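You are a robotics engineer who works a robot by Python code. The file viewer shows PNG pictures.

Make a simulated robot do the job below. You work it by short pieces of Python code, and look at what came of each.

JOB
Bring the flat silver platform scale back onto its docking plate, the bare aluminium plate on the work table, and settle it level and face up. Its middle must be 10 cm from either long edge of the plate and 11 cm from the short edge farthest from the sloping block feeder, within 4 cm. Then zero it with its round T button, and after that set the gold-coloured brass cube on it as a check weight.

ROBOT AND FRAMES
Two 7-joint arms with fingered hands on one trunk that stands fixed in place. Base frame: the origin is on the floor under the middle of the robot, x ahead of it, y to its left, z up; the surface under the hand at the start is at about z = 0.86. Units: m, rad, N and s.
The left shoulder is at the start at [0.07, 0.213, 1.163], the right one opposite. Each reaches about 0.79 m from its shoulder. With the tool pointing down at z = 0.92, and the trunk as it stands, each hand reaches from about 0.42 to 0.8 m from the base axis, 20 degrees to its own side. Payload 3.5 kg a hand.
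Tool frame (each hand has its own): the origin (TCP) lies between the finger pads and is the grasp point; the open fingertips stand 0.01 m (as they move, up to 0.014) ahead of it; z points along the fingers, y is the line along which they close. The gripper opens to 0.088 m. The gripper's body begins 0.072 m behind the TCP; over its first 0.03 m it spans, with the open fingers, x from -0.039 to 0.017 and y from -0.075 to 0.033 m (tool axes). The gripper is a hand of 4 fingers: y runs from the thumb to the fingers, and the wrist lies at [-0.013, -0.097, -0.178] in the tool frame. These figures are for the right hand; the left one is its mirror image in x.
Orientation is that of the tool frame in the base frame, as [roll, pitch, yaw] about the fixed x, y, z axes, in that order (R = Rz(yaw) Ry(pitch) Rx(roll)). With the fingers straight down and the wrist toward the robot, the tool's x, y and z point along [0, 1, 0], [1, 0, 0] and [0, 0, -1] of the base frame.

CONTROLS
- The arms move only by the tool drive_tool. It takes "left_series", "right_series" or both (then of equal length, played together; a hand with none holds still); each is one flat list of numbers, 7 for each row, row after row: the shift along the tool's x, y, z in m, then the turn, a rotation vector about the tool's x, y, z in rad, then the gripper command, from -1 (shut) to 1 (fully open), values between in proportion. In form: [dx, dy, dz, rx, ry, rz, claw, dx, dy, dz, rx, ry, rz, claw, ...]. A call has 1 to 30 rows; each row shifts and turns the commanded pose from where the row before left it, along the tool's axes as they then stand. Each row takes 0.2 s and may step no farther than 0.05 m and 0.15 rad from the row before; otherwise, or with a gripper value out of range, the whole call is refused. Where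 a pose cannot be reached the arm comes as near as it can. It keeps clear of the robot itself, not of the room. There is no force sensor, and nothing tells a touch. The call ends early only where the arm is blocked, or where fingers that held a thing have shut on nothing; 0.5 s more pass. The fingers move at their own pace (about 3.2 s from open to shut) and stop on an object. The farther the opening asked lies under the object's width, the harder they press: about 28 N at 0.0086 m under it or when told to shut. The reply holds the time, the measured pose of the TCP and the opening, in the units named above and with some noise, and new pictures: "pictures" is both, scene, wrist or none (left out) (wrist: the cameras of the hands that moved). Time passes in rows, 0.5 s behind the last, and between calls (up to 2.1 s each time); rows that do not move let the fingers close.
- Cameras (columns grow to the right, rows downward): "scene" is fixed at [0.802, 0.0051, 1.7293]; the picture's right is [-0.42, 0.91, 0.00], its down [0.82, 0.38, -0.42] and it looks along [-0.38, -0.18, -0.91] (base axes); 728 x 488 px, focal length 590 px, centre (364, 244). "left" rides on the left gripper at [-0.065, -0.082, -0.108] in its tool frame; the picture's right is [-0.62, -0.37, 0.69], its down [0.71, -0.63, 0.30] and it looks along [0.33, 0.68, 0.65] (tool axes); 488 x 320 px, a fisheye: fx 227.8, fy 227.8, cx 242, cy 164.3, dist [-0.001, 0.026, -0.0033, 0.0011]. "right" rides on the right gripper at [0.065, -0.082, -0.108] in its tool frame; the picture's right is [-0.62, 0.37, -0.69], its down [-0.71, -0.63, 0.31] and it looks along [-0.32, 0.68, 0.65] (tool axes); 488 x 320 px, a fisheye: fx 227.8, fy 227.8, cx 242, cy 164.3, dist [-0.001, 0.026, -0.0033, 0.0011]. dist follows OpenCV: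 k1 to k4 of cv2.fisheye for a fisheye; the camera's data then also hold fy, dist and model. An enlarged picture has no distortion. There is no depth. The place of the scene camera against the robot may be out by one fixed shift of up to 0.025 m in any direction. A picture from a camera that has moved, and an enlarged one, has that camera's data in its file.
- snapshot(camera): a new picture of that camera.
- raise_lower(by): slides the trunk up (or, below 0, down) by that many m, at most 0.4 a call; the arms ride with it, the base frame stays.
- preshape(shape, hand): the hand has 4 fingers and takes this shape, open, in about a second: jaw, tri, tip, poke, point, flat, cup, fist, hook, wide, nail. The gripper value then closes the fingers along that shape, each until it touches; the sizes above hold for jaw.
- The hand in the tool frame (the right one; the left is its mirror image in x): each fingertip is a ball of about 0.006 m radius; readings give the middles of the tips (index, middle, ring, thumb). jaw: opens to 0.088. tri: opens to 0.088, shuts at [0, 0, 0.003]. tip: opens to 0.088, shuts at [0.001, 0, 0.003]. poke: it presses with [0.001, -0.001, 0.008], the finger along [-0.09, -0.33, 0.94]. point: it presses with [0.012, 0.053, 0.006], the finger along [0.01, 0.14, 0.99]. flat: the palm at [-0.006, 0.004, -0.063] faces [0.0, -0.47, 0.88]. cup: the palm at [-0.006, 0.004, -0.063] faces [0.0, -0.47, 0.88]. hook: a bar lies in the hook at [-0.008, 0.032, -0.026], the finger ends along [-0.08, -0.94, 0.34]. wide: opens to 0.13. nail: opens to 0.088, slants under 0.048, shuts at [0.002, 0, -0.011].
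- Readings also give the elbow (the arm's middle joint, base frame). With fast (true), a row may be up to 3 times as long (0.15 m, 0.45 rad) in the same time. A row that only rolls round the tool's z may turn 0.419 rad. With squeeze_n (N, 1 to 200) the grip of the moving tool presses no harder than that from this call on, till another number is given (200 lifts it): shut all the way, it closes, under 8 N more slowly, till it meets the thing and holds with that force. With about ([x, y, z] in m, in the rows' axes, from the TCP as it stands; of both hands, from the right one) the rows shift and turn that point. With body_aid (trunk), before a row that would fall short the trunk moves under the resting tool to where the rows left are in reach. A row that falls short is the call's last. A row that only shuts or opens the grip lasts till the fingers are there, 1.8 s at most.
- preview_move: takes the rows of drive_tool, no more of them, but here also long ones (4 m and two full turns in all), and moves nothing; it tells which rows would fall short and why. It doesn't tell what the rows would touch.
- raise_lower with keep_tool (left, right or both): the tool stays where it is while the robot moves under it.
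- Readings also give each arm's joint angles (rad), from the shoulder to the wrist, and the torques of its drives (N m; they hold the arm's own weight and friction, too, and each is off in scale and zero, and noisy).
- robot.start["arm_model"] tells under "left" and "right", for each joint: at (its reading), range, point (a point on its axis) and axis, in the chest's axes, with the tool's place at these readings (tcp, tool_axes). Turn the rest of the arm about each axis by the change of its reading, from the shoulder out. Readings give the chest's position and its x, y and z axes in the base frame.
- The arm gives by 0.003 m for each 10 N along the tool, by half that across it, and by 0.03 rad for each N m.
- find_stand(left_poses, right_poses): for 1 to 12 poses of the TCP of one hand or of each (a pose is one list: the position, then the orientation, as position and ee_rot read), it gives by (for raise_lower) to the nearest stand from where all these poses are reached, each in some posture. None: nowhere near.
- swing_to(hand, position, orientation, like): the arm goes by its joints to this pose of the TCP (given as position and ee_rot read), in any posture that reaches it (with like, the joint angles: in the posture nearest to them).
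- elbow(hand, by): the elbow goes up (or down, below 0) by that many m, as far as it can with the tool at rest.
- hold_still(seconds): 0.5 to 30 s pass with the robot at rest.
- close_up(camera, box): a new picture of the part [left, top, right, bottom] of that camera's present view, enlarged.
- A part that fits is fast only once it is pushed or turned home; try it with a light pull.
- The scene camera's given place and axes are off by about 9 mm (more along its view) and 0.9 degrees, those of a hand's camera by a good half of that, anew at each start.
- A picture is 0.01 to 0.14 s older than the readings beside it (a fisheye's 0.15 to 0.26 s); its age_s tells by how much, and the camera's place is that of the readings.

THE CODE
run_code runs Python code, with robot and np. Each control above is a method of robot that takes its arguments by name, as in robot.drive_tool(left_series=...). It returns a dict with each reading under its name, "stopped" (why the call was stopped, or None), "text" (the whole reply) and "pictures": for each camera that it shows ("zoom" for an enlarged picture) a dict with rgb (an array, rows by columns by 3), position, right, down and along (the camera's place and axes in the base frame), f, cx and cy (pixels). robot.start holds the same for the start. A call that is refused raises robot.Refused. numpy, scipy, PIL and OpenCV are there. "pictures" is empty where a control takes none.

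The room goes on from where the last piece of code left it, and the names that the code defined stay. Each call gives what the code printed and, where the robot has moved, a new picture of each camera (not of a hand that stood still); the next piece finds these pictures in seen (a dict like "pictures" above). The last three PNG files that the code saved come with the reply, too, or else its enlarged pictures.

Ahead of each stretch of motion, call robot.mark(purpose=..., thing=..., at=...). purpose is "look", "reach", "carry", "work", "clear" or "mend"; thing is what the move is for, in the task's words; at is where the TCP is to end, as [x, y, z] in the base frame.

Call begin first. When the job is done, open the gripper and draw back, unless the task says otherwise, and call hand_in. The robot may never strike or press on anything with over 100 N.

Request:
begin()

```text
The code runs in /workdir/runs/start0.
clock: 0.0
left_position: [0.5516, 0.1067, 1.1701]
left_ee_rot: [-3.14, -0.001, 1.572]
left_gripper_width: 0.0876
left_shape: jaw
left_fingertips: [[-0.004, 0.0498, 0.0023], [0.0094, 0.0497, 0.003], [0.0234, 0.0498, 0.0001], [-0.001, -0.0503, 0.0009]]
left_joint angles: [2.532, 0.321, 1.009, 1.573, 1.11, -0.297, -0.335]
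left_joint torques: [11.5, 0.53, 3.81, -4.3, -0.39, 0.44, 0.03]
left_elbow: [0.2479, 0.2828, 1.3902]
right_position: [0.4873, -0.2804, 1.1816]
right_ee_rot: [-3.14, 0.0, 1.572]
right_gripper_width: 0.0876
right_shape: jaw
right_fingertips: [[0.0043, 0.049, 0.0023], [-0.0084, 0.05, 0.0032], [-0.0232, 0.0499, 0.0001], [0.0009, -0.0495, 0.0007]]
right_joint angles: [2.88, 0.778, 0.714, 1.857, 1.103, -0.337, -0.611]
right_joint torques: [7.95, -5.52, 5.0, -3.89, -0.56, 0.34, -0.02]
right_elbow: [0.1501, -0.4078, 1.3697]
trunk travel left (down, up): [-0.726, 0.114]
chest position: [0.0025, -0.0013, 1.1622]
chest axes: [[1.0, 0.0002, -0.0028], [-0.0002, 1.0, 0.0008], [0.0028, -0.0008, 1.0]]
at 0 s; pictures: scene, right, left
```

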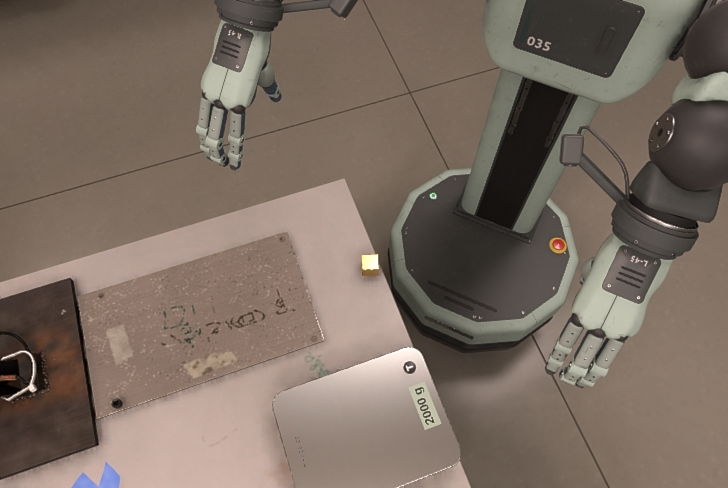

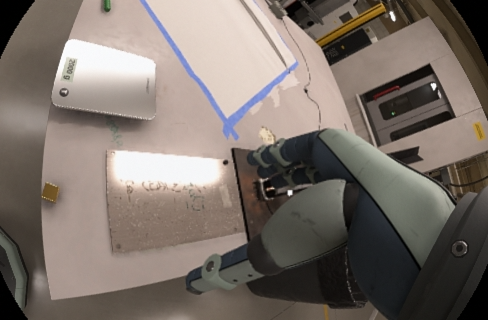

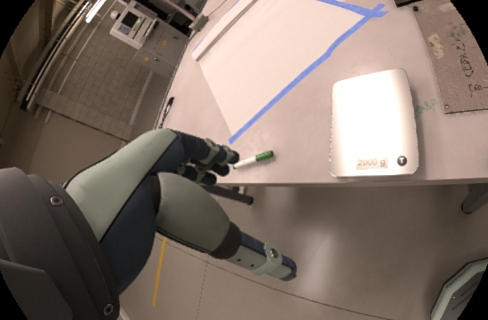

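```python
import cv2, json
from PIL import Image
S=robot.start
print(S.keys())
for k,p in S['pictures'].items():
    print(k,{a:(b if a!='rgb' else b.shape) for a,b in p.items()})
print(S['arm_model'])
for k,p in S['pictures'].items():
    Image.fromarray(p['rgb']).resize((p['rgb'].shape[1]*2,p['rgb'].shape[0]*2),Image.LANCZOS).save(k+'0.png')
```

```text
dict_keys(['stopped', 'text', 'clock', 'left_position', 'left_ee_rot', 'left_gripper_width', 'left_shape', 'left_fingertips', 'left_joint angles', 'left_joint torques', 'left_elbow', 'right_position', 'right_ee_rot', 'right_gripper_width', 'right_shape', 'right_fingertips', 'right_joint angles', 'right_joint torques', 'right_elbow', 'trunk travel left (down, up)', 'chest position', 'chest axes', 'pictures', 'arm_model'])
scene {'position': array([0.802 , 0.0051, 1.7293]), 'right': array([-0.4204,  0.9073,  0.    ]), 'down': array([ 0.822 ,  0.3809, -0.4233]), 'along': array([-0.384, -0.178, -0.906]), 'f': 590.4, 'cx': 364.0, 'cy': 244.0, 'age_s': 0.025, 'rgb': (488, 728, 3)}
right {'position': array([ 0.406 , -0.2165,  1.2899]), 'right': array([ 0.3685, -0.6201,  0.6926]), 'down': array([-0.6302, -0.7144, -0.3043]), 'along': array([ 0.6834, -0.3243, -0.6541]), 'f': 227.8, 'cx': 242.0, 'cy': 164.3, 'fy': 227.8, 'dist': array([-0.001 ,  0.026 , -0.0033,  0.0011]), 'model': 'fisheye', 'age_s': 0.195, 'rgb': (320, 488, 3)}
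left {'position': array([0.4714, 0.0431, 1.2777]), 'right': array([-0.3679, -0.6197, -0.6932]), 'down': array([-0.6312,  0.7139, -0.3032]), 'along': array([ 0.6829,  0.326 , -0.6539]), 'f': 227.8, 'cx': 242.0, 'cy': 164.3, 'fy': 227.8, 'dist': array([-0.001 ,  0.026 , -0.0033,  0.0011]), 'model': 'fisheye', 'age_s': 0.22, 'rgb': (320, 488, 3)}
{'left': {'at': [2.53212, 0.32044, 1.00828, 1.57219, 1.1102, -0.29671, -0.33423], 'range': [[-1.15192, 2.96706], [-0.40143, 2.56563], [-2.56563, 2.56563], [0.03491, 2.51327], [-1.46608, 1.46608], [-2.00713, 2.00713], [-3.00197, 3.00197]], 'point': [[0.0668, 0.1463, 0.0002], [0.0668, 0.2138, 0.0002], [0.1146, 0.2417, 0.0692], [0.2435, 0.2837, 0.2278], [0.3897, 0.1148, 0.2314], [0.4475, 0.1217, 0.1884], [0.4808, 0.1217, 0.1446]], 'axis': [[0.0, -1.0, 0.0008], [-0.8216, 0.0004, 0.5701], [-0.541, -0.3157, -0.7795], [0.5992, 0.5056, -0.6207], [0.5419, 0.3145, 0.7794], [0.2616, -0.9444, 0.1993], [-0.6054, 0.0003, 0.7959]], 'slides': [False, False, False, False, False, False, False], 'tcp': [0.5452, 0.109, 0.011], 'tool_axes': [[-0.0005, 1.0, -0.0007], [1.0, 0.0005, 0.0045], [0.0045, -0.0007, -1.0]]}, 'right': {'at': [2.87962, 0.77824, 0.71419, 1.85738, 1.10375, -0.3372, -0.61139], 'range': [[-1.15192, 2.96706], [-0.40143, 2.56563], [-2.56563, 2.56563], [0.03491, 2.51327], [-1.46608, 1.46608], [-2.00713, 2.00713], [-3.00197, 3.00197]], 'point': [[0.0667, -0.1445, 0.0005], [0.0667, -0.212, 0.0005], [0.0829, -0.2741, 0.0615], [0.1451, -0.4055, 0.2111], [0.326, -0.278, 0.2423], [0.3829, -0.2918, 0.1999], [0.4162, -0.2918, 0.1561]], 'axis': [[0.0, -1.0, 0.0008], [0.9666, -0.0002, -0.2563], [0.1825, -0.7015, 0.6889], [-0.4972, 0.5387, 0.6802], [-0.4148, 0.541, -0.7316], [-0.4566, -0.8192, -0.3469], [0.6055, -0.0005, -0.7958]], 'slides': [False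, False, False, False, False, False, False], 'tcp': [0.4806, -0.2793, 0.0225], 'tool_axes': [[-0.0002, 1.0, -0.0008], [1.0, 0.0002, 0.0047], [0.0047, -0.0008, -1.0]]}}
at 0 s; pictures: scene0.png, right0.png, left0.png
```

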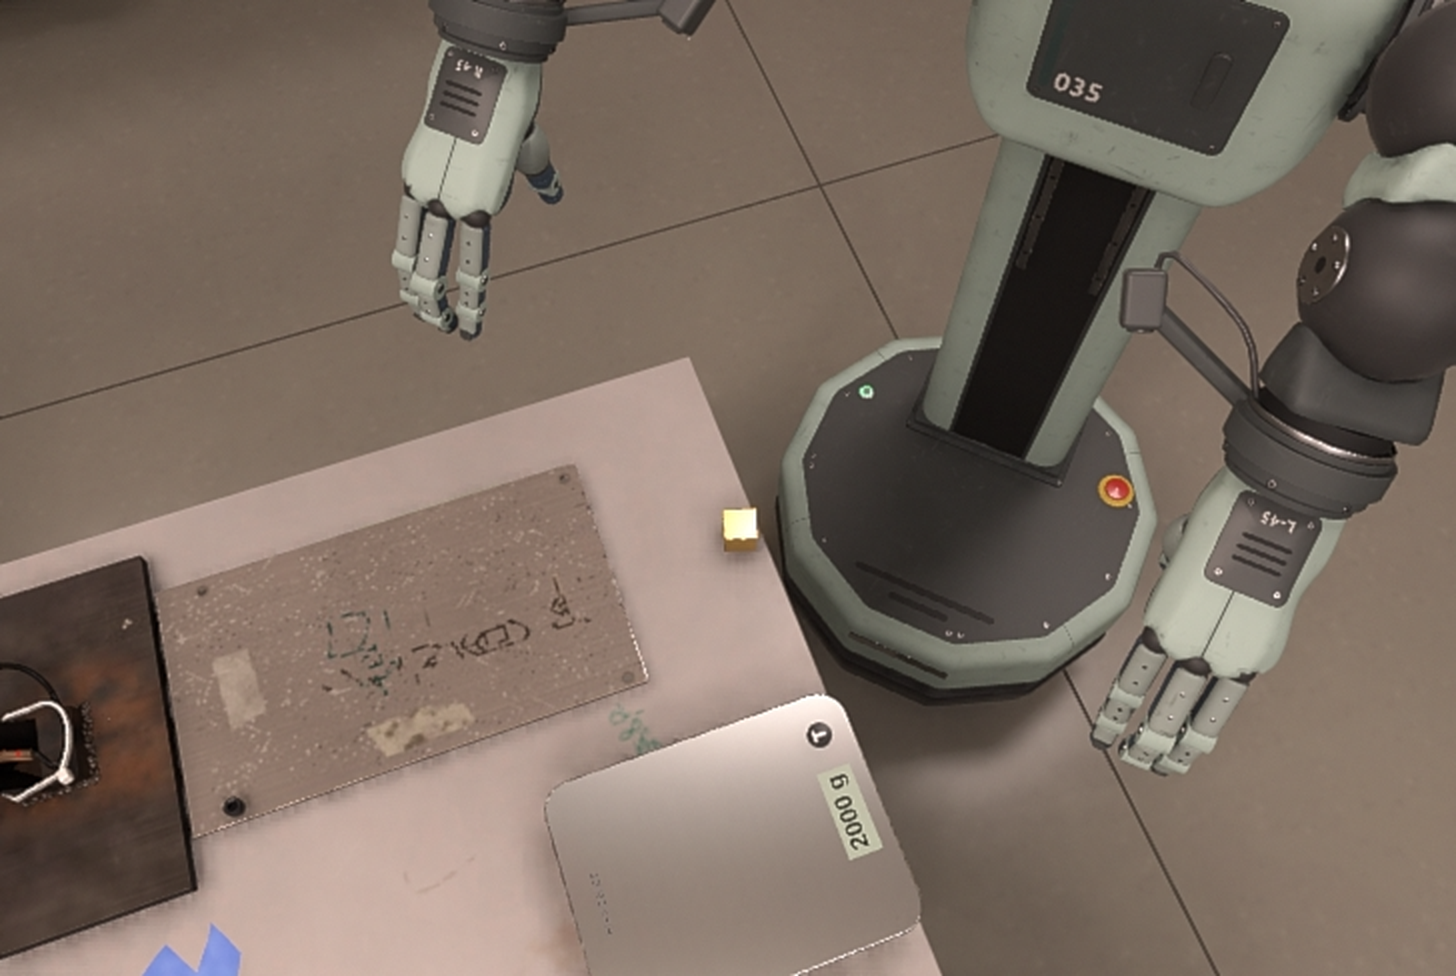

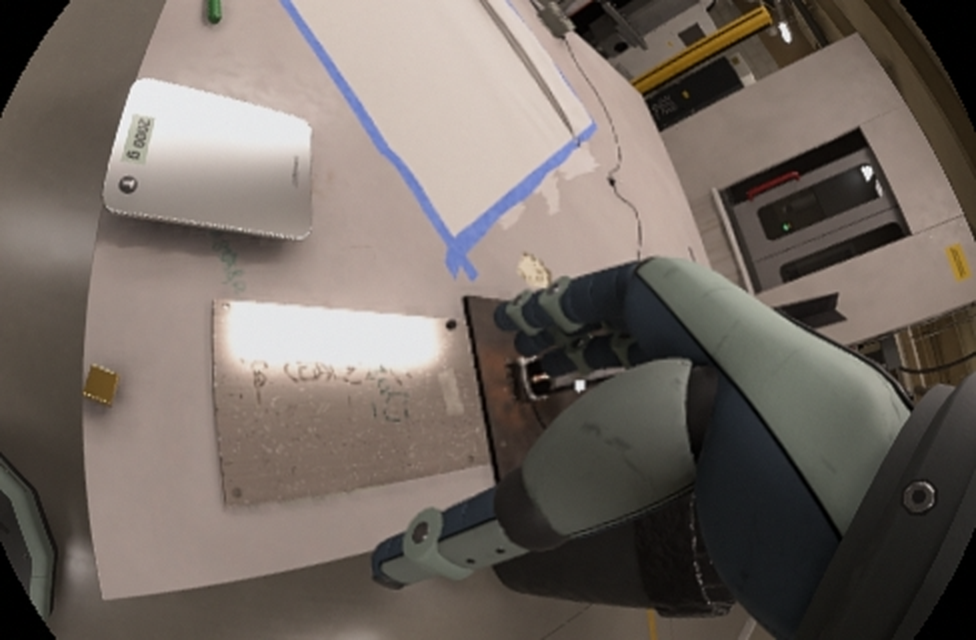

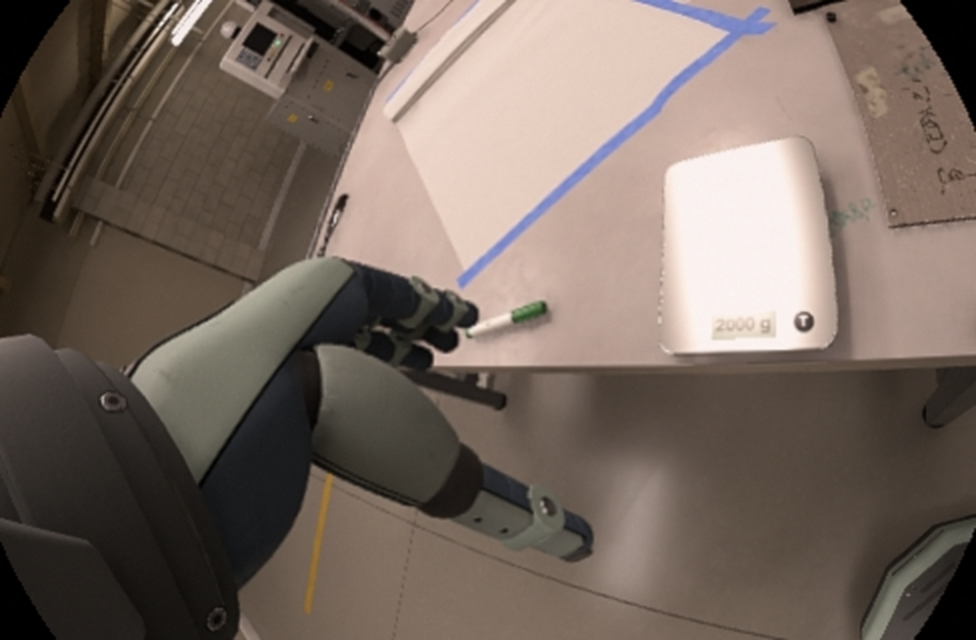

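```python
Z={}
def zoom(cam,box,name):
    r=robot.close_up(camera=cam,box=box)
    p=r['pictures']['zoom']; Z[name]=p
    Image.fromarray(p['rgb']).save(name+'.png')
    print(name,{a:(b if a!='rgb' else b.shape) for a,b in p.items()})
    return p
zoom('scene',[255,335,475,488],'s_scale')
zoom('left',[310,50,440,200],'l_scale')
zoom('right',[35,25,175,135],'r_scale')
```

```text
s_scale {'position': array([0.802 , 0.0051, 1.7293]), 'right': array([-0.4204,  0.9073,  0.    ]), 'down': array([ 0.822 ,  0.3809, -0.4233]), 'along': array([-0.384, -0.178, -0.906]), 'f': 1883.1, 'cx': 360.8, 'cy': -290.2, 'age_s': 0.025, 'rgb': (488, 728, 3)}
l_scale {'position': array([0.4714, 0.0431, 1.2777]), 'right': array([-0.3679, -0.6197, -0.6932]), 'down': array([-0.6312,  0.7139, -0.3032]), 'along': array([ 0.6829,  0.326 , -0.6539]), 'f': 493.5, 'cx': -153.2, 'cy': 376.6, 'age_s': 0.22, 'rgb': (488, 488, 3)}
r_scale {'position': array([ 0.406 , -0.2165,  1.2899]), 'right': array([ 0.3685, -0.6201,  0.6926]), 'down': array([-0.6302, -0.7144, -0.3043]), 'along': array([ 0.6834, -0.3243, -0.6541]), 'f': 409.9, 'cx': 612.6, 'cy': 477.2, 'age_s': 0.195, 'rgb': (488, 488, 3)}
at 0 s; pictures: s_scale.png, l_scale.png, r_scale.png
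```

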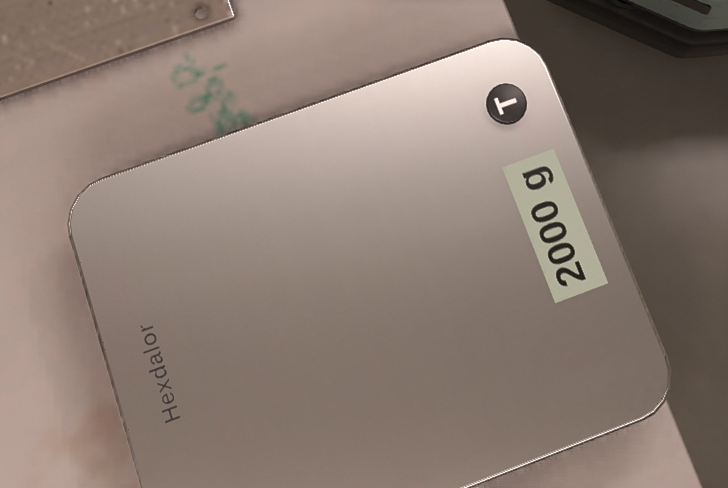

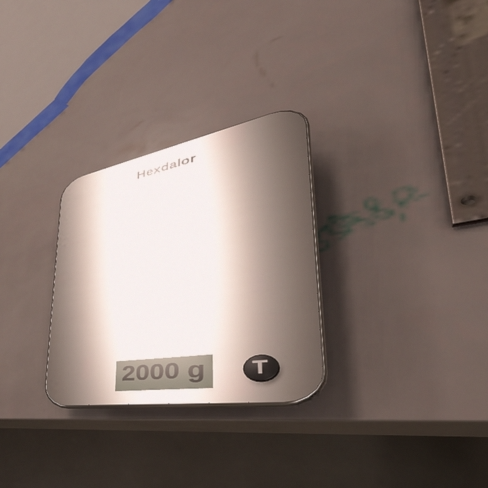

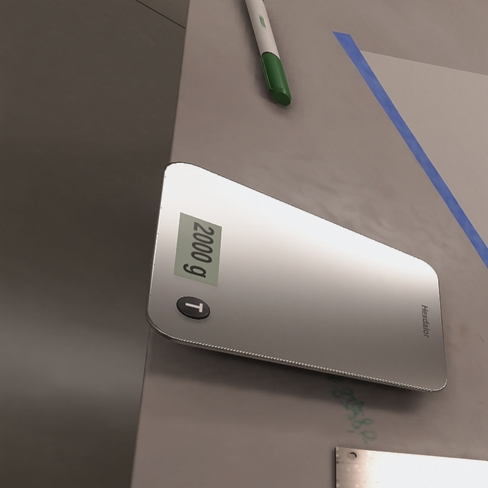

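```python
zoom('scene',[60,215,340,430],'s_plate')
zoom('right',[90,130,260,270],'r_plate')
zoom('scene',[0,250,200,488],'s_feeder')
```

```text
s_plate {'position': array([0.802 , 0.0051, 1.7293]), 'right': array([-0.4204,  0.9073,  0.    ]), 'down': array([ 0.822 ,  0.3809, -0.4233]), 'along': array([-0.384, -0.178, -0.906]), 'f': 1340.1, 'cx': 736.2, 'cy': 65.8, 'age_s': 0.025, 'rgb': (488, 728, 3)}
r_plate {'position': array([ 0.406 , -0.2165,  1.2899]), 'right': array([ 0.3685, -0.6201,  0.6926]), 'down': array([-0.6302, -0.7144, -0.3043]), 'along': array([ 0.6834, -0.3243, -0.6541]), 'f': 519.7, 'cx': 443.6, 'cy': 135.8, 'age_s': 0.195, 'rgb': (488, 488, 3)}
s_feeder {'position': array([0.802 , 0.0051, 1.7293]), 'right': array([-0.4204,  0.9073,  0.    ]), 'down': array([ 0.822 ,  0.3809, -0.4233]), 'along': array([-0.384, -0.178, -0.906]), 'f': 1210.6, 'cx': 746.4, 'cy': -12.3, 'age_s': 0.025, 'rgb': (488, 728, 3)}
at 0 s; pictures: s_plate.png, r_plate.png, s_feeder.png
```

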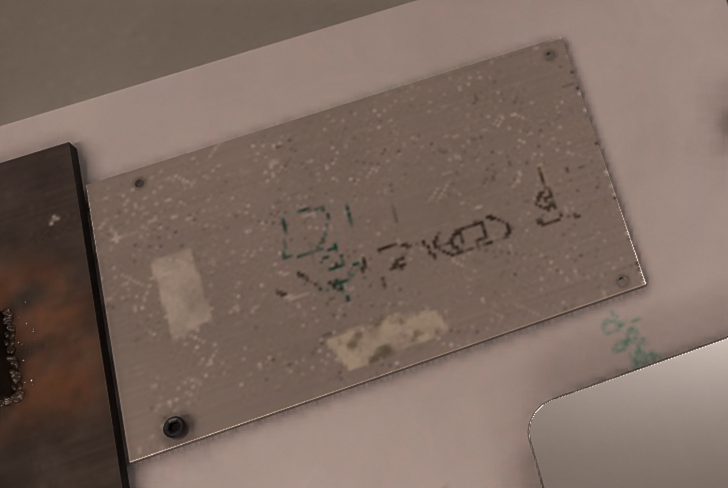

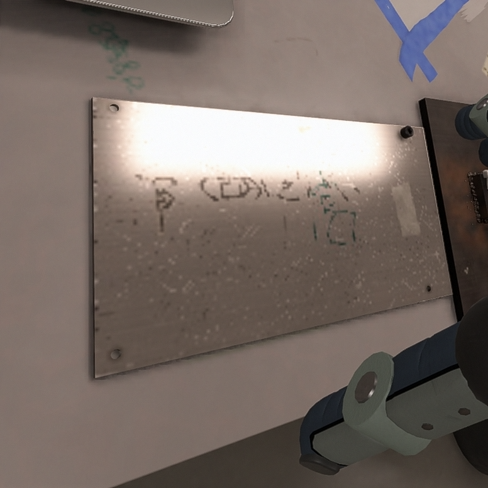

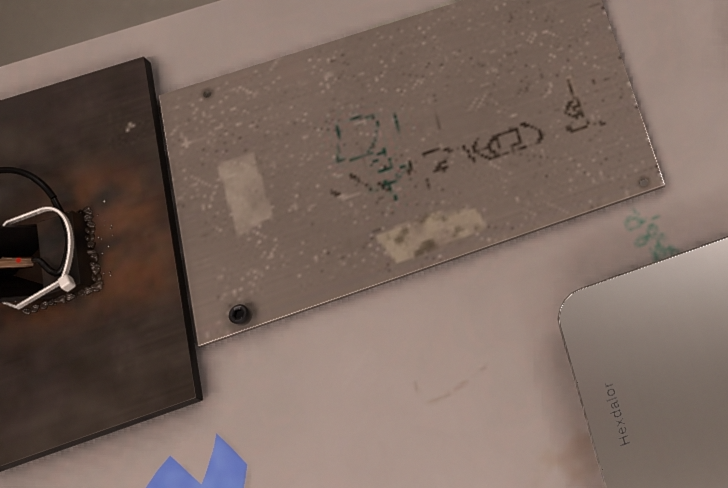

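```python
zoom('scene',[320,225,440,305],'s_cube')
zoom('right',[20,160,85,225],'r_cube')
zoom('left',[390,0,488,130],'l_plate')
```

```text
s_cube {'position': array([0.802 , 0.0051, 1.7293]), 'right': array([-0.4204,  0.9073,  0.    ]), 'down': array([ 0.822 ,  0.3809, -0.4233]), 'along': array([-0.384, -0.178, -0.906]), 'f': 3581.7, 'cx': 266.9, 'cy': 116.6, 'age_s': 0.025, 'rgb': (488, 728, 3)}
r_cube {'position': array([ 0.406 , -0.2165,  1.2899]), 'right': array([ 0.3685, -0.6201,  0.6926]), 'down': array([-0.6302, -0.7144, -0.3043]), 'along': array([ 0.6834, -0.3243, -0.6541]), 'f': 753.3, 'cx': 1104.0, 'cy': 103.3, 'age_s': 0.195, 'rgb': (488, 488, 3)}
l_plate {'position': array([0.4714, 0.0431, 1.2777]), 'right': array([-0.3679, -0.6197, -0.6932]), 'down': array([-0.6312,  0.7139, -0.3032]), 'along': array([ 0.6829,  0.326 , -0.6539]), 'f': 248.0, 'cx': -44.1, 'cy': 531.7, 'age_s': 0.22, 'rgb': (488, 488, 3)}
at 0 s; pictures: s_cube.png, r_cube.png, l_plate.png
```

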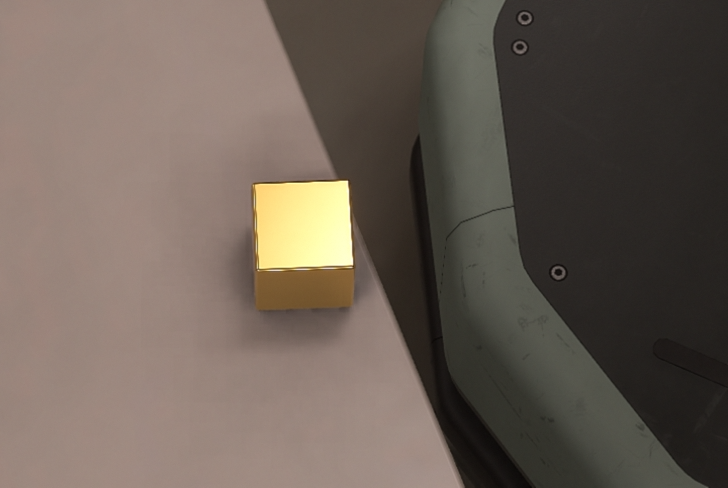

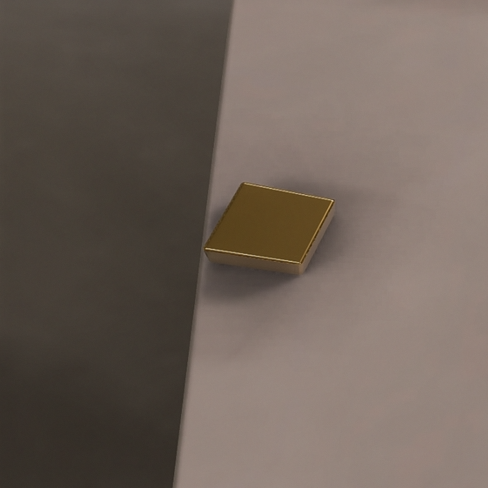

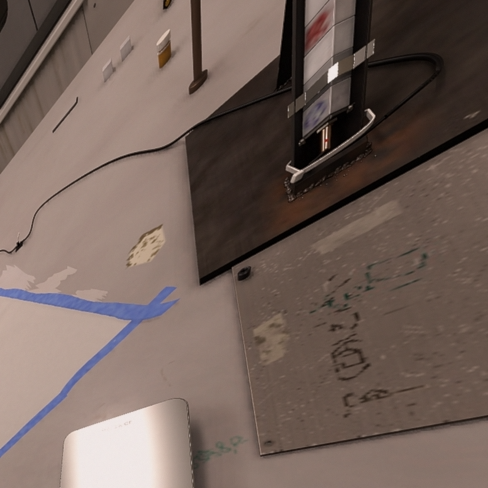

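```python
np.set_printoptions(precision=4,suppress=True,linewidth=160)
def ray(p,u,v):
    if p.get('model')=='fisheye':
        K=np.array([[p['f'],0,p['cx']],[0,p['fy'],p['cy']],[0,0,1]])
        x,y=cv2.fisheye.undistortPoints(np.array([[[u,v]]],float),K,np.array(p['dist'],float)).ravel()
    else:
        x=(u-p['cx'])/p['f']; y=(v-p['cy'])/p['f']
    d=np.array(p['right'])*x+np.array(p['down'])*y+np.array(p['along'])
    return np.array(p['position']),d/np.linalg.norm(d)
def onz(p,u,v,z):
    o,d=ray(p,u,v); return o+d*(z-o[2])/d[2]
def tri(obs):
    A=np.zeros((3,3));b=np.zeros(3);rs=[]
    for p,u,v in obs:
        o,d=ray(p,u,v);M=np.eye(3)-np.outer(d,d);A+=M;b+=M@o;rs.append((o,M))
    X=np.linalg.solve(A,b)
    return X,np.array([np.linalg.norm(M@(X-o)) for o,M in rs])
def proj(p,X):
    X=np.atleast_2d(X)-np.array(p['position'])
    c=np.stack([X@p['right'],X@p['down'],X@p['along']],1)
    if p.get('model')=='fisheye':
        r=np.hypot(c[:,0],c[:,1]);th=np.arctan2(r,c[:,2]);k=p['dist']
        td=th*(1+k[0]*th**2+k[1]*th**4+k[2]*th**6+k[3]*th**8)
        return np.stack([p['cx']+p['f']*td*c[:,0]/r,p['cy']+p['fy']*td*c[:,1]/r],1)
    return np.stack([p['cx']+p['f']*c[:,0]/c[:,2],p['cy']+p['f']*c[:,1]/c[:,2]],1)
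print('T all',tri([(Z['s_scale'],506.5,104),(Z['l_scale'],261.5,368),(Z['r_scale'],193,307)]))
print('T hands',tri([(Z['l_scale'],261.5,368),(Z['r_scale'],193,307)]))
for n,(s,l,r) in {'d1':((503,166),(212.5,354),(218.5,287.5)),'d2':((555,149),(213,388),(174,274)),'d3':((607.5,283),(115,391.5),(180.5,212)),'d4':((555,302.5),(116.5,360),(222,225.5))}.items():
    print(n,tri([(Z['l_scale'],*l),(Z['r_scale'],*r)]),tri([(Z['s_scale'],*s),(Z['l_scale'],*l),(Z['r_scale'],*r)]))
print('plate NL',tri([(Z['l_scale'],452.5,223),(Z['r_plate'],92.5,97.5)]),tri([(Z['s_plate'],646,284),(Z['l_scale'],452.5,223),(Z['r_plate'],92.5,97.5)]))
print('plate NR',tri([(Z['s_plate'],565,38),(Z['r_plate'],95,378)]))
print('plate FL',tri([(Z['l_plate'],232,268),(Z['r_plate'],423,127)]),tri([(Z['s_plate'],130,461),(Z['l_plate'],232,268),(Z['r_plate'],423,127)]))
print('plate FR',tri([(Z['s_plate'],87,185),(Z['r_plate'],451,295)]))
for z in (0.86,0.865):
  print(z,[onz(Z['s_plate'],u,v,z) for u,v in [(646,284),(565,38),(87,185),(130,461)]])
  print(z,[onz(Z['r_plate'],u,v,z) for u,v in [(92.5,97.5),(95,378),(451,295),(423,127)]])
for s,r in [((253,183),(301,263)),((349,180.5),(205,249)),((353.5,266.5),(244,183)),((257,270),(334,200.5))]:
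    print('cube',tri([(Z['s_cube'],*s),(Z['r_cube'],*r)]),onz(Z['r_cube'],*r,0.885),onz(Z['s_cube'],*s,0.885))
```

```text
T all (array([ 0.5932, -0.0199,  0.8865]), array([0.002 , 0.0028, 0.0024]))
T hands (array([ 0.5903, -0.0214,  0.8922]), array([0.0016, 0.0016]))
d1 (array([ 0.6177, -0.0123,  0.8903]), array([0.0012, 0.0012])) (array([ 0.62  , -0.0108,  0.8861]), array([0.0018, 0.0024, 0.0015]))
d2 (array([0.5996, 0.005 , 0.8924]), array([0.0014, 0.0014])) (array([0.6028, 0.0071, 0.8862]), array([0.0023, 0.0031, 0.0021]))
d3 (array([0.6413, 0.0473, 0.8944]), array([0.0011, 0.0011])) (array([0.6463, 0.0503, 0.8863]), array([0.0021, 0.0031, 0.0026]))
d4 (array([0.6579, 0.0296, 0.8967]), array([0.0009, 0.0009])) (array([0.6635, 0.0325, 0.8882]), array([0.0023, 0.0034, 0.0026]))
plate NL (array([ 0.6011, -0.1573,  0.8465]), array([0.0011, 0.0011])) (array([ 0.6011, -0.1566,  0.8464]), array([0.0013, 0.0015, 0.0011]))
plate NR (array([ 0.4563, -0.2998,  0.8345]), array([0.0039, 0.0039]))
plate FL (array([ 0.8507, -0.4053,  0.8411]), array([0.0043, 0.0043])) (array([ 0.8448, -0.4016,  0.8469]), array([0.0015, 0.0047, 0.0047]))
plate FR (array([ 0.7014, -0.5426,  0.8493]), array([0.003, 0.003]))
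0.86 [array([ 0.6042, -0.1528,  0.86  ]), array([ 0.4655, -0.2873,  0.86  ]), array([ 0.7032, -0.5326,  0.86  ]), array([ 0.843 , -0.3964,  0.86  ])]
0.86 [array([ 0.594 , -0.1589,  0.86  ]), array([ 0.4546, -0.2988,  0.86  ]), array([ 0.6949, -0.5383,  0.86  ]), array([ 0.8378, -0.3993,  0.86  ])]
0.865 [array([ 0.6053, -0.1519,  0.865 ]), array([ 0.4674, -0.2856,  0.865 ]), array([ 0.7038, -0.5295,  0.865 ]), array([ 0.8427, -0.3941,  0.865 ])]
0.865 [array([ 0.5918, -0.1596,  0.865 ]), array([ 0.454 , -0.2978,  0.865 ]), array([ 0.6915, -0.5345,  0.865 ]), array([ 0.8328, -0.3972,  0.865 ])]
cube (array([ 0.4523, -0.1614,  0.8585]), array([0.0003, 0.0003])) [ 0.4496 -0.165   0.885 ] [ 0.4628 -0.1561  0.885 ]
cube (array([ 0.4402, -0.1385,  0.8572]), array([0., 0.])) [ 0.438  -0.1435  0.885 ] [ 0.4518 -0.1339  0.885 ]
cube (array([ 0.4632, -0.1268,  0.8595]), array([0.0001, 0.0001])) [ 0.4597 -0.1321  0.885 ] [ 0.4732 -0.123   0.885 ]
cube (array([ 0.4751, -0.1496,  0.8598]), array([0.0002, 0.0002])) [ 0.4711 -0.1537  0.885 ] [ 0.4844 -0.1449  0.885 ]
at 0 s; pictures: none, as the robot has not moved
```

```python
zoom('right',[45,85,105,135],'r_e1')
zoom('right',[110,90,170,140],'r_e2')
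zoom('left',[375,140,430,195],'l_e1')
for n in ['r_e1','r_e2','l_e1']:
    a=Z[n]['rgb'].astype(float)/255
    Image.fromarray((np.clip(a*1.3,0,1)**0.6*255).astype(np.uint8)).resize((976,976),Image.LANCZOS).save(n+'.png')
```

```text
r_e1 {'position': array([ 0.406 , -0.2165,  1.2899]), 'right': array([ 0.3685, -0.6201,  0.6926]), 'down': array([-0.6302, -0.7144, -0.3043]), 'along': array([ 0.6834, -0.3243, -0.6541]), 'f': 932.4, 'cx': 1129.4, 'cy': 539.6, 'age_s': 0.195, 'rgb': (488, 488, 3)}
r_e2 {'position': array([ 0.406 , -0.2165,  1.2899]), 'right': array([ 0.3685, -0.6201,  0.6926]), 'down': array([-0.6302, -0.7144, -0.3043]), 'along': array([ 0.6834, -0.3243, -0.6541]), 'f': 1390.4, 'cx': 944.3, 'cy': 586.5, 'age_s': 0.195, 'rgb': (488, 488, 3)}
l_e1 {'position': array([0.4714, 0.0431, 1.2777]), 'right': array([-0.3679, -0.6197, -0.6932]), 'down': array([-0.6312,  0.7139, -0.3032]), 'along': array([ 0.6829,  0.326 , -0.6539]), 'f': 1175.7, 'cx': -774.1, 'cy': 222.1, 'age_s': 0.22, 'rgb': (488, 488, 3)}
at 0 s; pictures: r_e1.png, r_e2.png, l_e1.png
```

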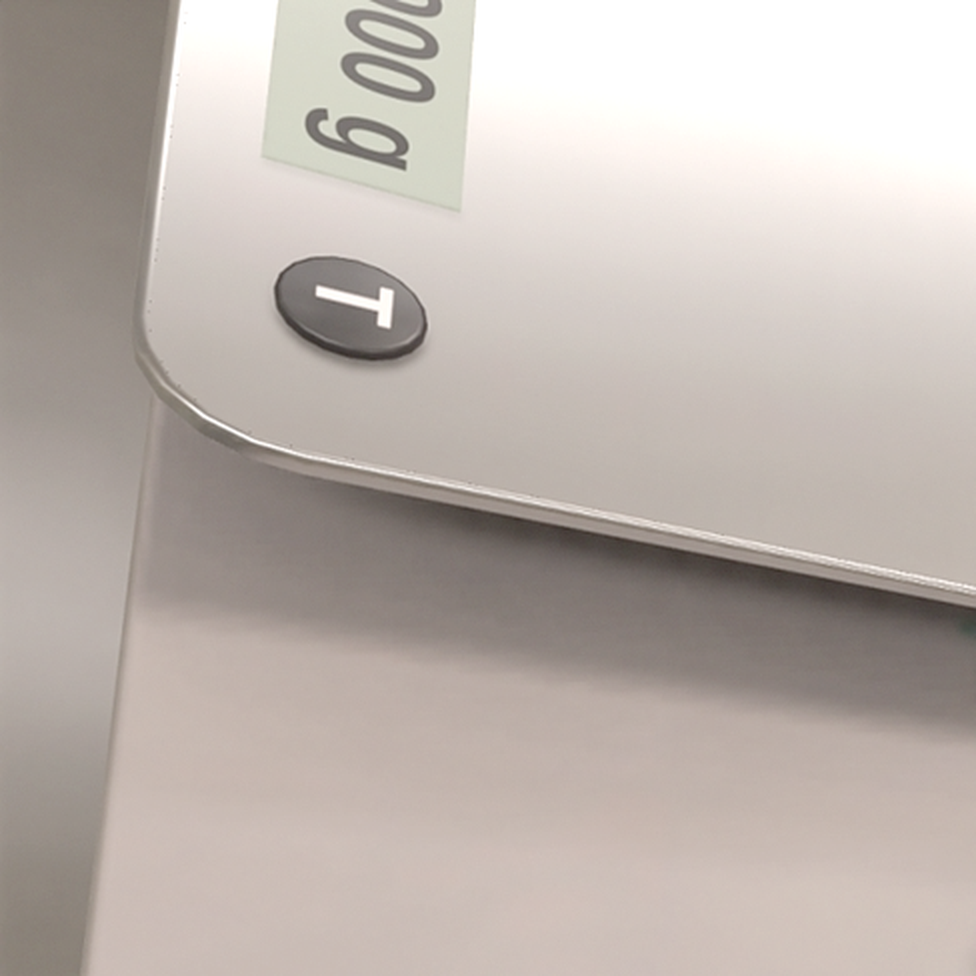

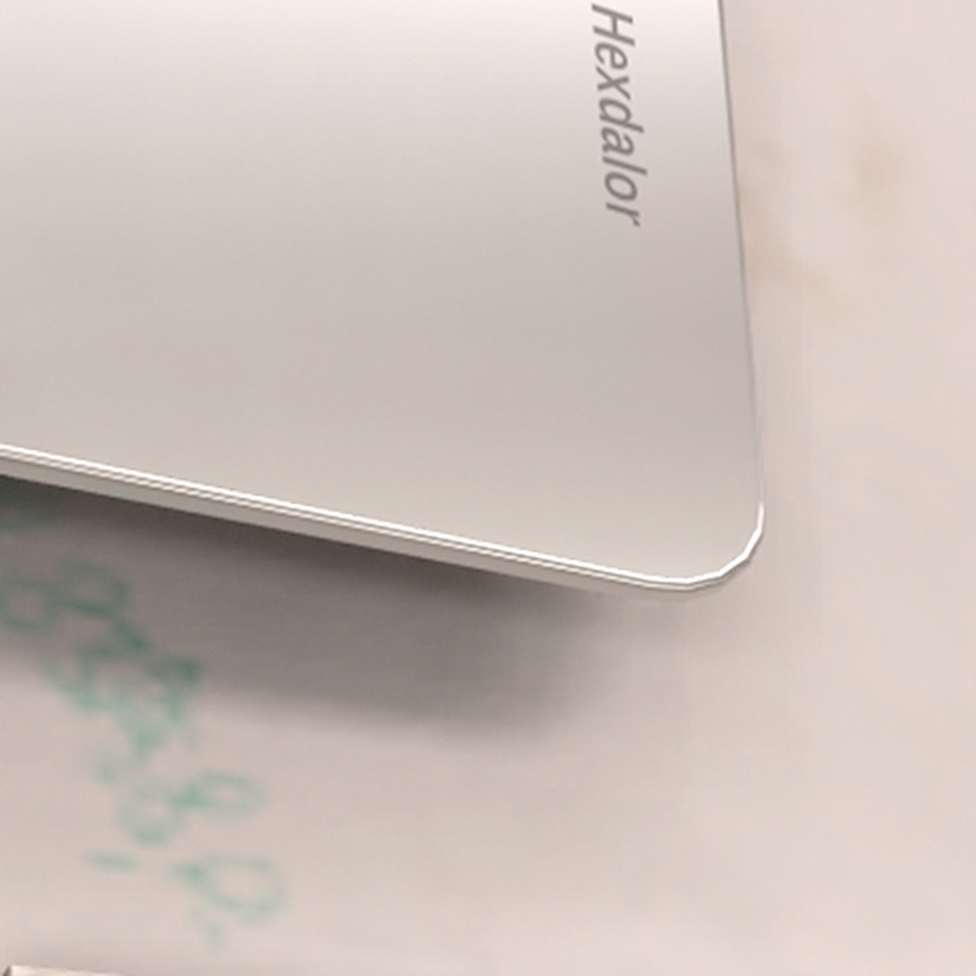

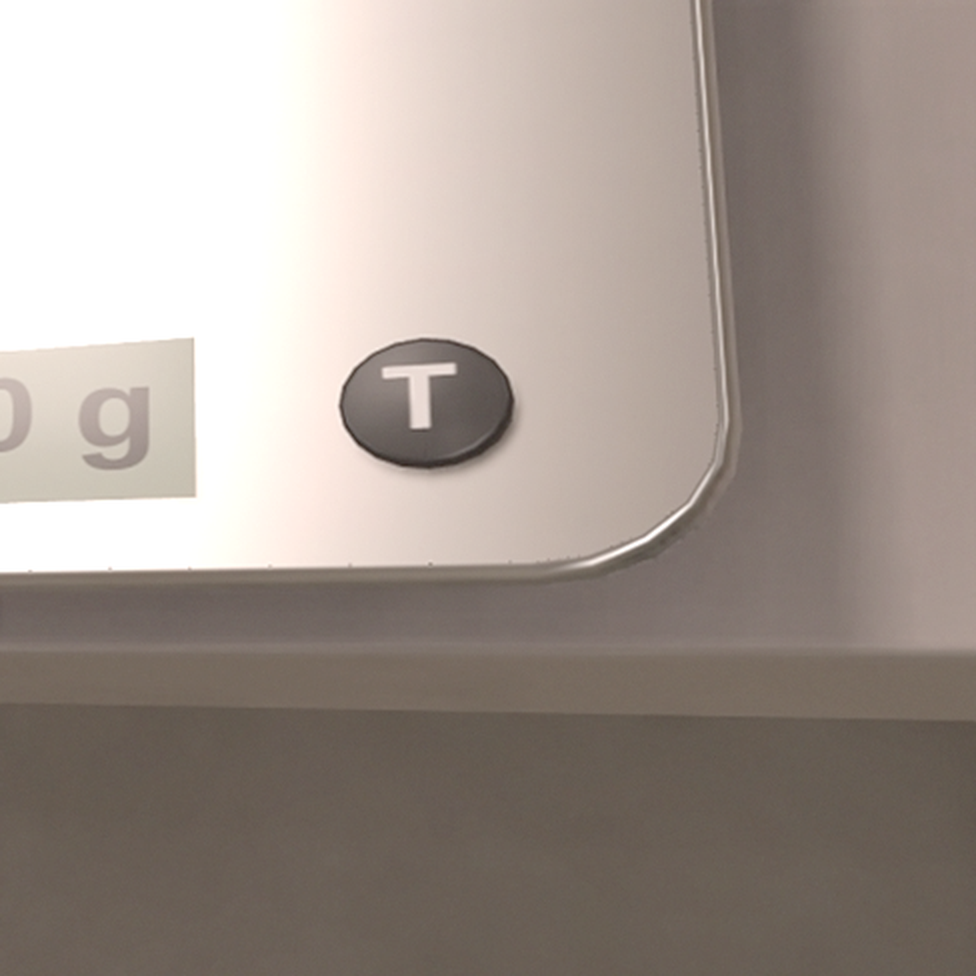

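```python
def zoom2(cam,box,name,g=1.0):
    r=robot.close_up(camera=cam,box=box)
    p=r['pictures']['zoom']; Z[name]=p
    a=p['rgb'].astype(float)/255
    Image.fromarray((a**g*255).astype(np.uint8)).save(name+'.png')
    return p
zoom2('scene',[40,380,200,488],'s_tape')
zoom2('right',[205,105,275,175],'r_tape')
zoom2('left',[355,0,425,45],'l_tape')
```

```text
at 0 s; pictures: s_tape.png, r_tape.png, l_tape.png
```

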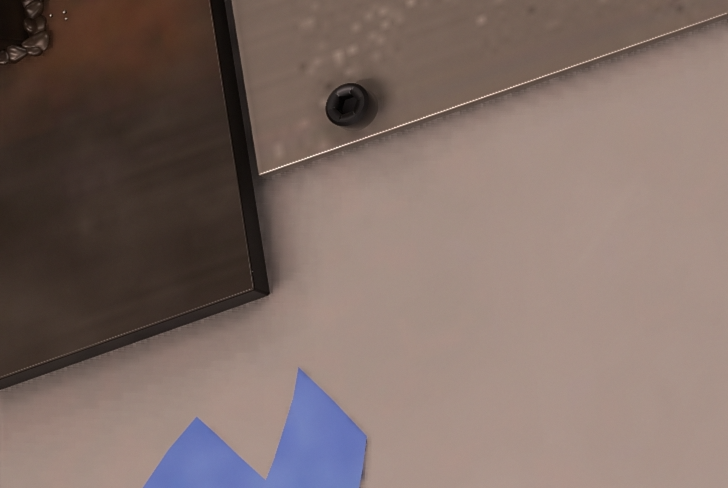

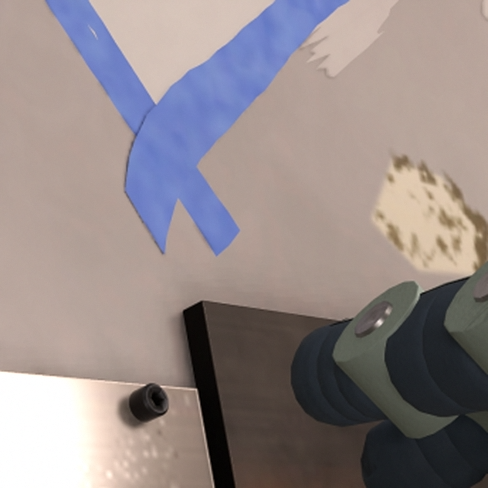

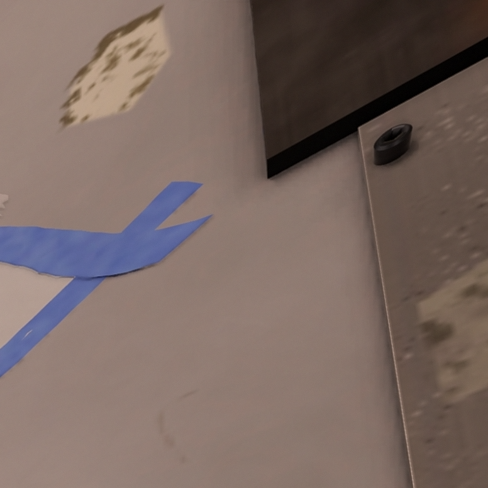

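```python
from scipy.spatial.transform import Rotation as Rot
def pose(st,h):
    return np.array(st[h+'_position']),Rot.from_euler('xyz',st[h+'_ee_rot']).as_matrix()
def tips(st,h):
    p,R=pose(st,h); return p+np.array(st[h+'_fingertips'])@R.T
def mark_img(name,pts,out=None,r=3):
    im=Z[name]['rgb'].copy()
    for u,v in proj(Z[name],pts):
        cv2.circle(im,(int(round(u)),int(round(v))),r,(255,0,0),1)
    Image.fromarray(im).save((out or name)+'.png')
zoom2('scene',[170,70,320,180],'s_rh');mark_img('s_rh',tips(S,'right'))
zoom2('scene',[520,310,650,400],'s_lh');mark_img('s_lh',tips(S,'left'))
print(proj(Z['s_rh'],tips(S,'right')),proj(Z['s_lh'],tips(S,'left')),Z['s_rh']['f'],Z['s_lh']['f'])
zoom2('right',[20,220,140,320],'r_corner')
```

```text
[[314.5602 398.8139]
 [269.023  385.8246]
 [215.1538 357.6087]
 [491.1476 102.3478]] [[ 139.6548  261.7329]
 [ 211.5664  293.5417]
 [ 293.3735  323.3072]
 [ 317.3845 -208.7915]] 2619.2 3201.3
at 0 s; pictures: s_rh.png, s_lh.png, r_corner.png
```

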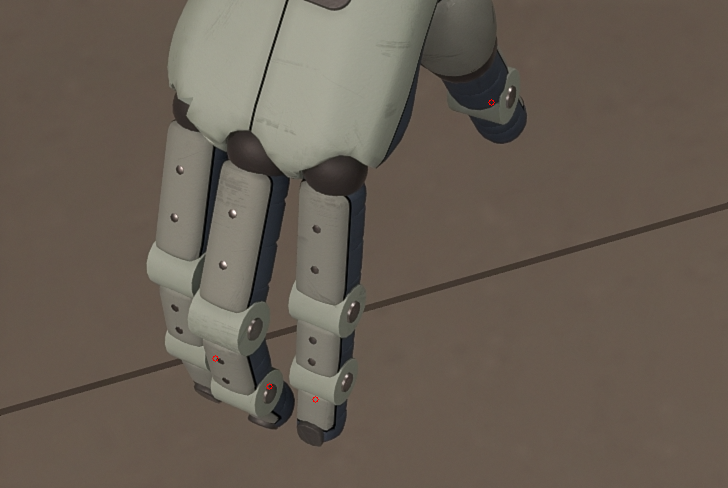

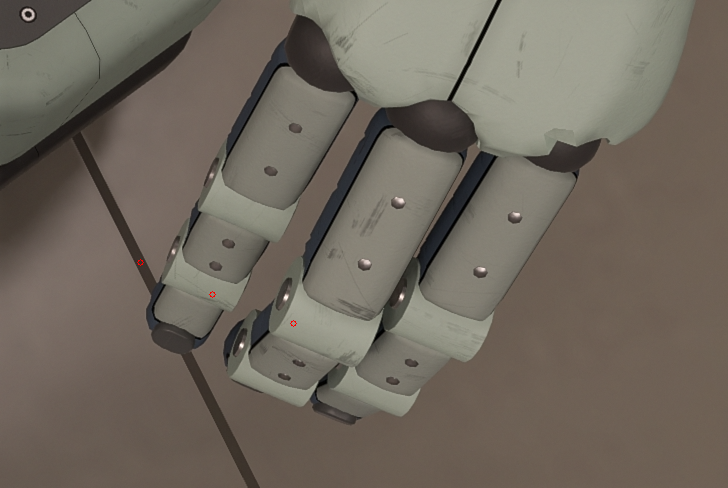

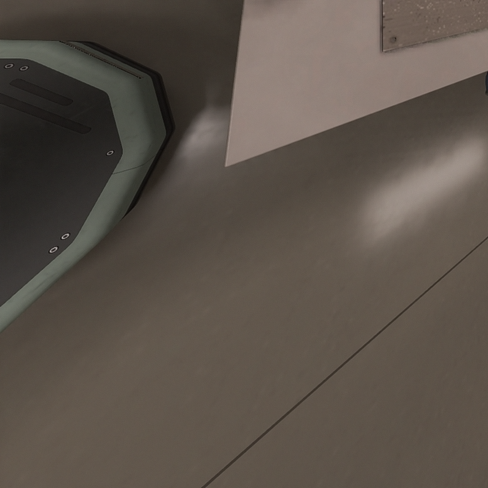

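```python
from scipy.optimize import least_squares
Z['s0']=S['pictures']['scene'];Z['r0']=S['pictures']['right'];Z['l0']=S['pictures']['left']
OBS={ # name:(zclass,[(pic,u,v)])
'T':(None,[('s_scale',506.3,103.5),('l_e1',213.3,200),('r_e1',175.3,152)]),
'd1':('s',[('s_scale',503,166),('l_e1',96.5,168.5),('r_e1',230,105.5)]),
'd2':('s',[('s_scale',555,149),('l_e1',97.5,248),('r_e1',131,78)]),
'd3':('s',[('s_scale',607.5,283),('l_scale',115,391.5),('r_scale',180.5,212)]),
'd4':('s',[('s_scale',555,302.5),('l_scale',116.5,360),('r_scale',222,225.5)]),
'pNL':('p',[('s_scale',233,16),('l_scale',452.5,222.5),('r_plate',92.5,97.5),('r_scale',336,447)]),
'pNR':('p',[('s_plate',565,38),('r_plate',95,378),('r_corner',383,52.5)]),
'pFL':('p',[('s_tape',259.5,174.5),('l_tape',358,127.5),('r_tape',197,389)]),
'pFR':('p',[('s_plate',87,185),('r_plate',451,295)]),
'tp1':('t',[('s_tape',299,367.5),('l_tape',213,214.5),('r_tape',163.5,253.5)]),
'tp2':('t',[('s_tape',197,417),('l_tape',203,183),('r_tape',217.5,256)]),
'tp3':('t',[('s_tape',266.5,479),('l_tape',155,229.5),('r_tape',178,198)]),
'fb':('t',[('s_tape',269.5,293.5),('l_tape',268,179),('r_tape',182.5,311.5)]),
'ft':(None,[('s_tape',253,289),('l_tape',267,161),('r_tape',202.5,301)]),
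'tc':('t',[('s0',344.3,178.5),('r_corner',225,166.5)]),
'c1':('c',[('s_cube',253,183),('r_cube',301,263)]),
'c2':('c',[('s_cube',349,180.5),('r_cube',205,249)]),
'c3':('c',[('s_cube',353.5,266.5),('r_cube',244,183)]),
'c4':('c',[('s_cube',257,270),('r_cube',334,200.5)]),
}
KNOWN=[('s_rh',tips(S,'right')[0],321,421,6),('s_rh',tips(S,'right')[1],273,405,6),('s_rh',tips(S,'right')[3],503,122,6),
       ('s_lh',tips(S,'left')[0],180,320,8),('s_lh',tips(S,'left')[1],255,352,10)]
CAM={'s':np.zeros(6),'l':np.zeros(6),'r':np.zeros(6)}
def cor(name,C=None,p=None):
    C=C or CAM
    p=dict(p or Z[name]); e=C[name[0]]
    R=np.stack([p['right'],p['down'],p['along']],1)
    p['position']=np.array(p['position'])+R@e[:3]
    R2=R@Rot.from_rotvec(e[3:]).as_matrix()
    p['right'],p['down'],p['along']=R2.T
    return p
def ba(verbose=True):
    global CAM,PT,ZC
    names=list(OBS); cls=sorted({OBS[n][0] for n in names if OBS[n][0]})
    X0=[tri([(Z[a],u,v) for a,u,v in OBS[n][1]])[0] for n in names]
    x0=np.r_[np.zeros(18),[0.86]*len(cls),np.ravel(X0)]
    def unpack(x):
        C={'s':x[:6],'l':x[6:12],'r':x[12:18]}
        return C,dict(zip(cls,x[18:18+len(cls)])),dict(zip(names,x[18+len(cls):].reshape(-1,3)))
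    def res(x):
        C,zc,P=unpack(x);r=[]
        r+=list(C['s'][:3]/0.014)+list(C['s'][3:]/0.011)
        for k in 'lr': r+=list(C[k][:3]/0.0035)+list(C[k][3:]/0.006)
        cache={}
        def cc(a):
            if a not in cache: cache[a]=cor(a,C)
            return cache[a]
        for n in names:
            c,ob=OBS[n]
            if c: r.append((P[n][2]-zc[c])/0.0004)
            for a,u,v in ob:
                sg=np.hypot(0.8,Z[a]['f']*0.0008)
                r+=list((proj(cc(a),P[n])[0]-[u,v])/sg)
        for a,X,u,v,s in KNOWN: r+=list((proj(cc(a),X)[0]-[u,v])/s)
        return np.array(r)
    sol=least_squares(res,x0,loss='soft_l1',x_scale=0.01)
    CAM,ZC,PT=unpack(sol.x)
    cov=np.linalg.inv(sol.jac.T@sol.jac);sd=np.sqrt(np.diag(cov))
    if verbose:
        print('cost',sol.cost,'maxres',np.abs(sol.fun).max());print(CAM);print(ZC,sd[18:18+len(cls)])
        for i,n in enumerate(names): print(n,PT[n],sd[18+len(cls)+3*i:][:3])
ba()
for a,b in [('pNL','pNR'),('pFL','pFR'),('pNL','pFL'),('pNR','pFR'),('c1','c2'),('c2','c3'),('c3','c4'),('c4','c1')]:
    d=PT[b]-PT[a];print(a,b,np.linalg.norm(d),np.degrees(np.arctan2(d[1],d[0])))
```

```text
cost 14.290088736563625 maxres 3.4406040734000953
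{'s': array([-0.0036,  0.0049,  0.0125,  0.0194,  0.0005, -0.0066]), 'l': array([-0.0008,  0.0007, -0.012 ,  0.0025,  0.0026, -0.0048]), 'r': array([-0.0022, -0.0011,  0.004 , -0.0053, -0.0015,  0.0003])}
{'c': np.float64(0.8834785784177612), 'p': np.float64(0.8623282926610267), 's': np.float64(0.8981193222675183), 't': np.float64(0.8589537055409773)} [0.005  0.0051 0.0047 0.0054]
T [ 0.5848 -0.0273  0.8997] [0.0018 0.0016 0.0047]
d1 [ 0.6113 -0.0178  0.8981] [0.0018 0.0016 0.0047]
d2 [ 0.5945 -0.0009  0.8981] [0.0018 0.0016 0.0047]
d3 [0.6369 0.0415 0.898 ] [0.0018 0.0017 0.0047]
d4 [0.654  0.0245 0.8983] [0.0018 0.0017 0.0047]
pNL [ 0.5923 -0.1601  0.8624] [0.0019 0.002  0.0051]
pNR [ 0.4544 -0.2971  0.8623] [0.0023 0.0028 0.0051]
pFL [ 0.8299 -0.3972  0.8624] [0.0023 0.0034 0.0051]
pFR [ 0.6914 -0.5345  0.8622] [0.0023 0.0044 0.0051]
tp1 [ 0.8712 -0.3534  0.859 ] [0.0025 0.0032 0.0054]
tp2 [ 0.8959 -0.3732  0.859 ] [0.0026 0.0033 0.0054]
tp3 [ 0.9009 -0.344   0.859 ] [0.0026 0.0031 0.0054]
fb [ 0.8574 -0.3745  0.8588] [0.0024 0.0033 0.0054]
ft [ 0.8581 -0.3749  0.8697] [0.0024 0.0033 0.0053]
tc [ 0.3218 -0.2583  0.859 ] [0.0034 0.0028 0.0054]
c1 [ 0.4504 -0.165   0.8835] [0.0023 0.002  0.005 ]
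c2 [ 0.439  -0.1435  0.8834] [0.0023 0.0019 0.005 ]
c3 [ 0.4606 -0.1322  0.8835] [0.0022 0.0019 0.005 ]
c4 [ 0.4718 -0.1538  0.8835] [0.0022 0.002  0.005 ]
pNL pNR 0.19435241827520155 -135.20800209840115
pFL pFR 0.19498137616004418 -135.25326650881874
pNL pFL 0.3356313820449591 -44.942720040125366
pNR pFR 0.33547502489049513 -45.049996580485846
c1 c2 0.02436255451766846 117.94299543962339
c2 c3 0.024342564089281024 27.51206332839357
c3 c4 0.024331468646744427 -62.463975263085715
c4 c1 0.024169521291232926 -152.4160529998121
at 0 s; pictures: none, as the robot has not moved
```

```python
U=np.array([1,-1,0])/2**.5; W=np.array([1,1,0])/2**.5; UP=np.array([0,0,1.])
def B(u,w,z): return u*U+w*W+z*UP
def T(X): X=np.array(X); return np.stack([X@U,X@W,X@UP],-1)
def ortho(p,z,u0,u1,w0,w1,res=0.0005,grid=0.05):
    # image: up=+u, left=+w
    us=np.arange(u1,u0,-res);ws=np.arange(w1,w0,-res)
    uu,ww=np.meshgrid(us,ws,indexing='ij')
    X=uu[...,None]*U+ww[...,None]*W+z*UP
    q=proj(p,X.reshape(-1,3)).reshape(*uu.shape,2).astype(np.float32)
    im=cv2.remap(p['rgb'],q[...,0],q[...,1],cv2.INTER_CUBIC)
    for g in np.arange(np.ceil(u0/grid)*grid,u1,grid):
        y=int(round((u1-g)/res));cv2.line(im,(0,y),(im.shape[1],y),(0,255,255),1);cv2.putText(im,'u%.2f'%g,(2,y-2),0,0.4,(255,255,0))
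    for g in np.arange(np.ceil(w0/grid)*grid,w1,grid):
        x=int(round((w1-g)/res));cv2.line(im,(x,0),(x,im.shape[0]),(0,255,255),1);cv2.putText(im,'w%.2f'%g,(x+2,12),0,0.4,(255,255,0))
    return im
for n in PT: print(n,T(PT[n]))
ims=[ortho(cor(n),ZC['s'],0.38,0.65,0.33,0.56) for n in ['s_scale','l_scale','r_scale']]
Image.fromarray(np.hstack(ims)).save('o1.png')
ims=[ortho(cor(n),ZC['t'],0.3,1.1,-0.05,0.85,0.00125,0.1) for n in ['s0','l0']]
Image.fromarray(np.hstack(ims)).save('o2.png')
print('edge',[T(onz(cor('l_e1'),u,v,ZC['t'])) for u,v in [(10,324),(480,326)]],[T(onz(cor('s_cube'),u,v,ZC['t'])) for u,v in [(266,0),(463,487)]])
for h in ['left','right']: print(h,T(S[h+'_position']))
```

```text
T [0.4328 0.3942 0.8997]
d1 [0.4448 0.4197 0.8981]
d2 [0.421  0.4197 0.8981]
d3 [0.421  0.4797 0.898 ]
d4 [0.4451 0.4798 0.8983]
pNL [0.532  0.3056 0.8624]
pNR [0.5313 0.1112 0.8623]
pFL [0.8677 0.3059 0.8624]
pFR [0.8668 0.1109 0.8622]
tp1 [0.8659 0.3661 0.859 ]
tp2 [0.8974 0.3696 0.859 ]
tp3 [0.8802 0.3938 0.859 ]
fb [0.8711 0.3415 0.8588]
ft [0.8718 0.3417 0.8697]
tc [0.4102 0.045  0.859 ]
c1 [0.4351 0.2018 0.8835]
c2 [0.4118 0.209  0.8834]
c3 [0.4192 0.2322 0.8835]
c4 [0.4424 0.2249 0.8835]
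edge [array([0.409, 0.449, 0.859]), array([0.409 , 0.3466, 0.859 ])] [array([0.4096, 0.1405, 0.859 ]), array([0.41  , 0.2889, 0.859 ])]
left [0.3146 0.4655 1.1701]
right [0.5428 0.1463 1.1816]
at 0 s; pictures: o1.png, o2.png
```

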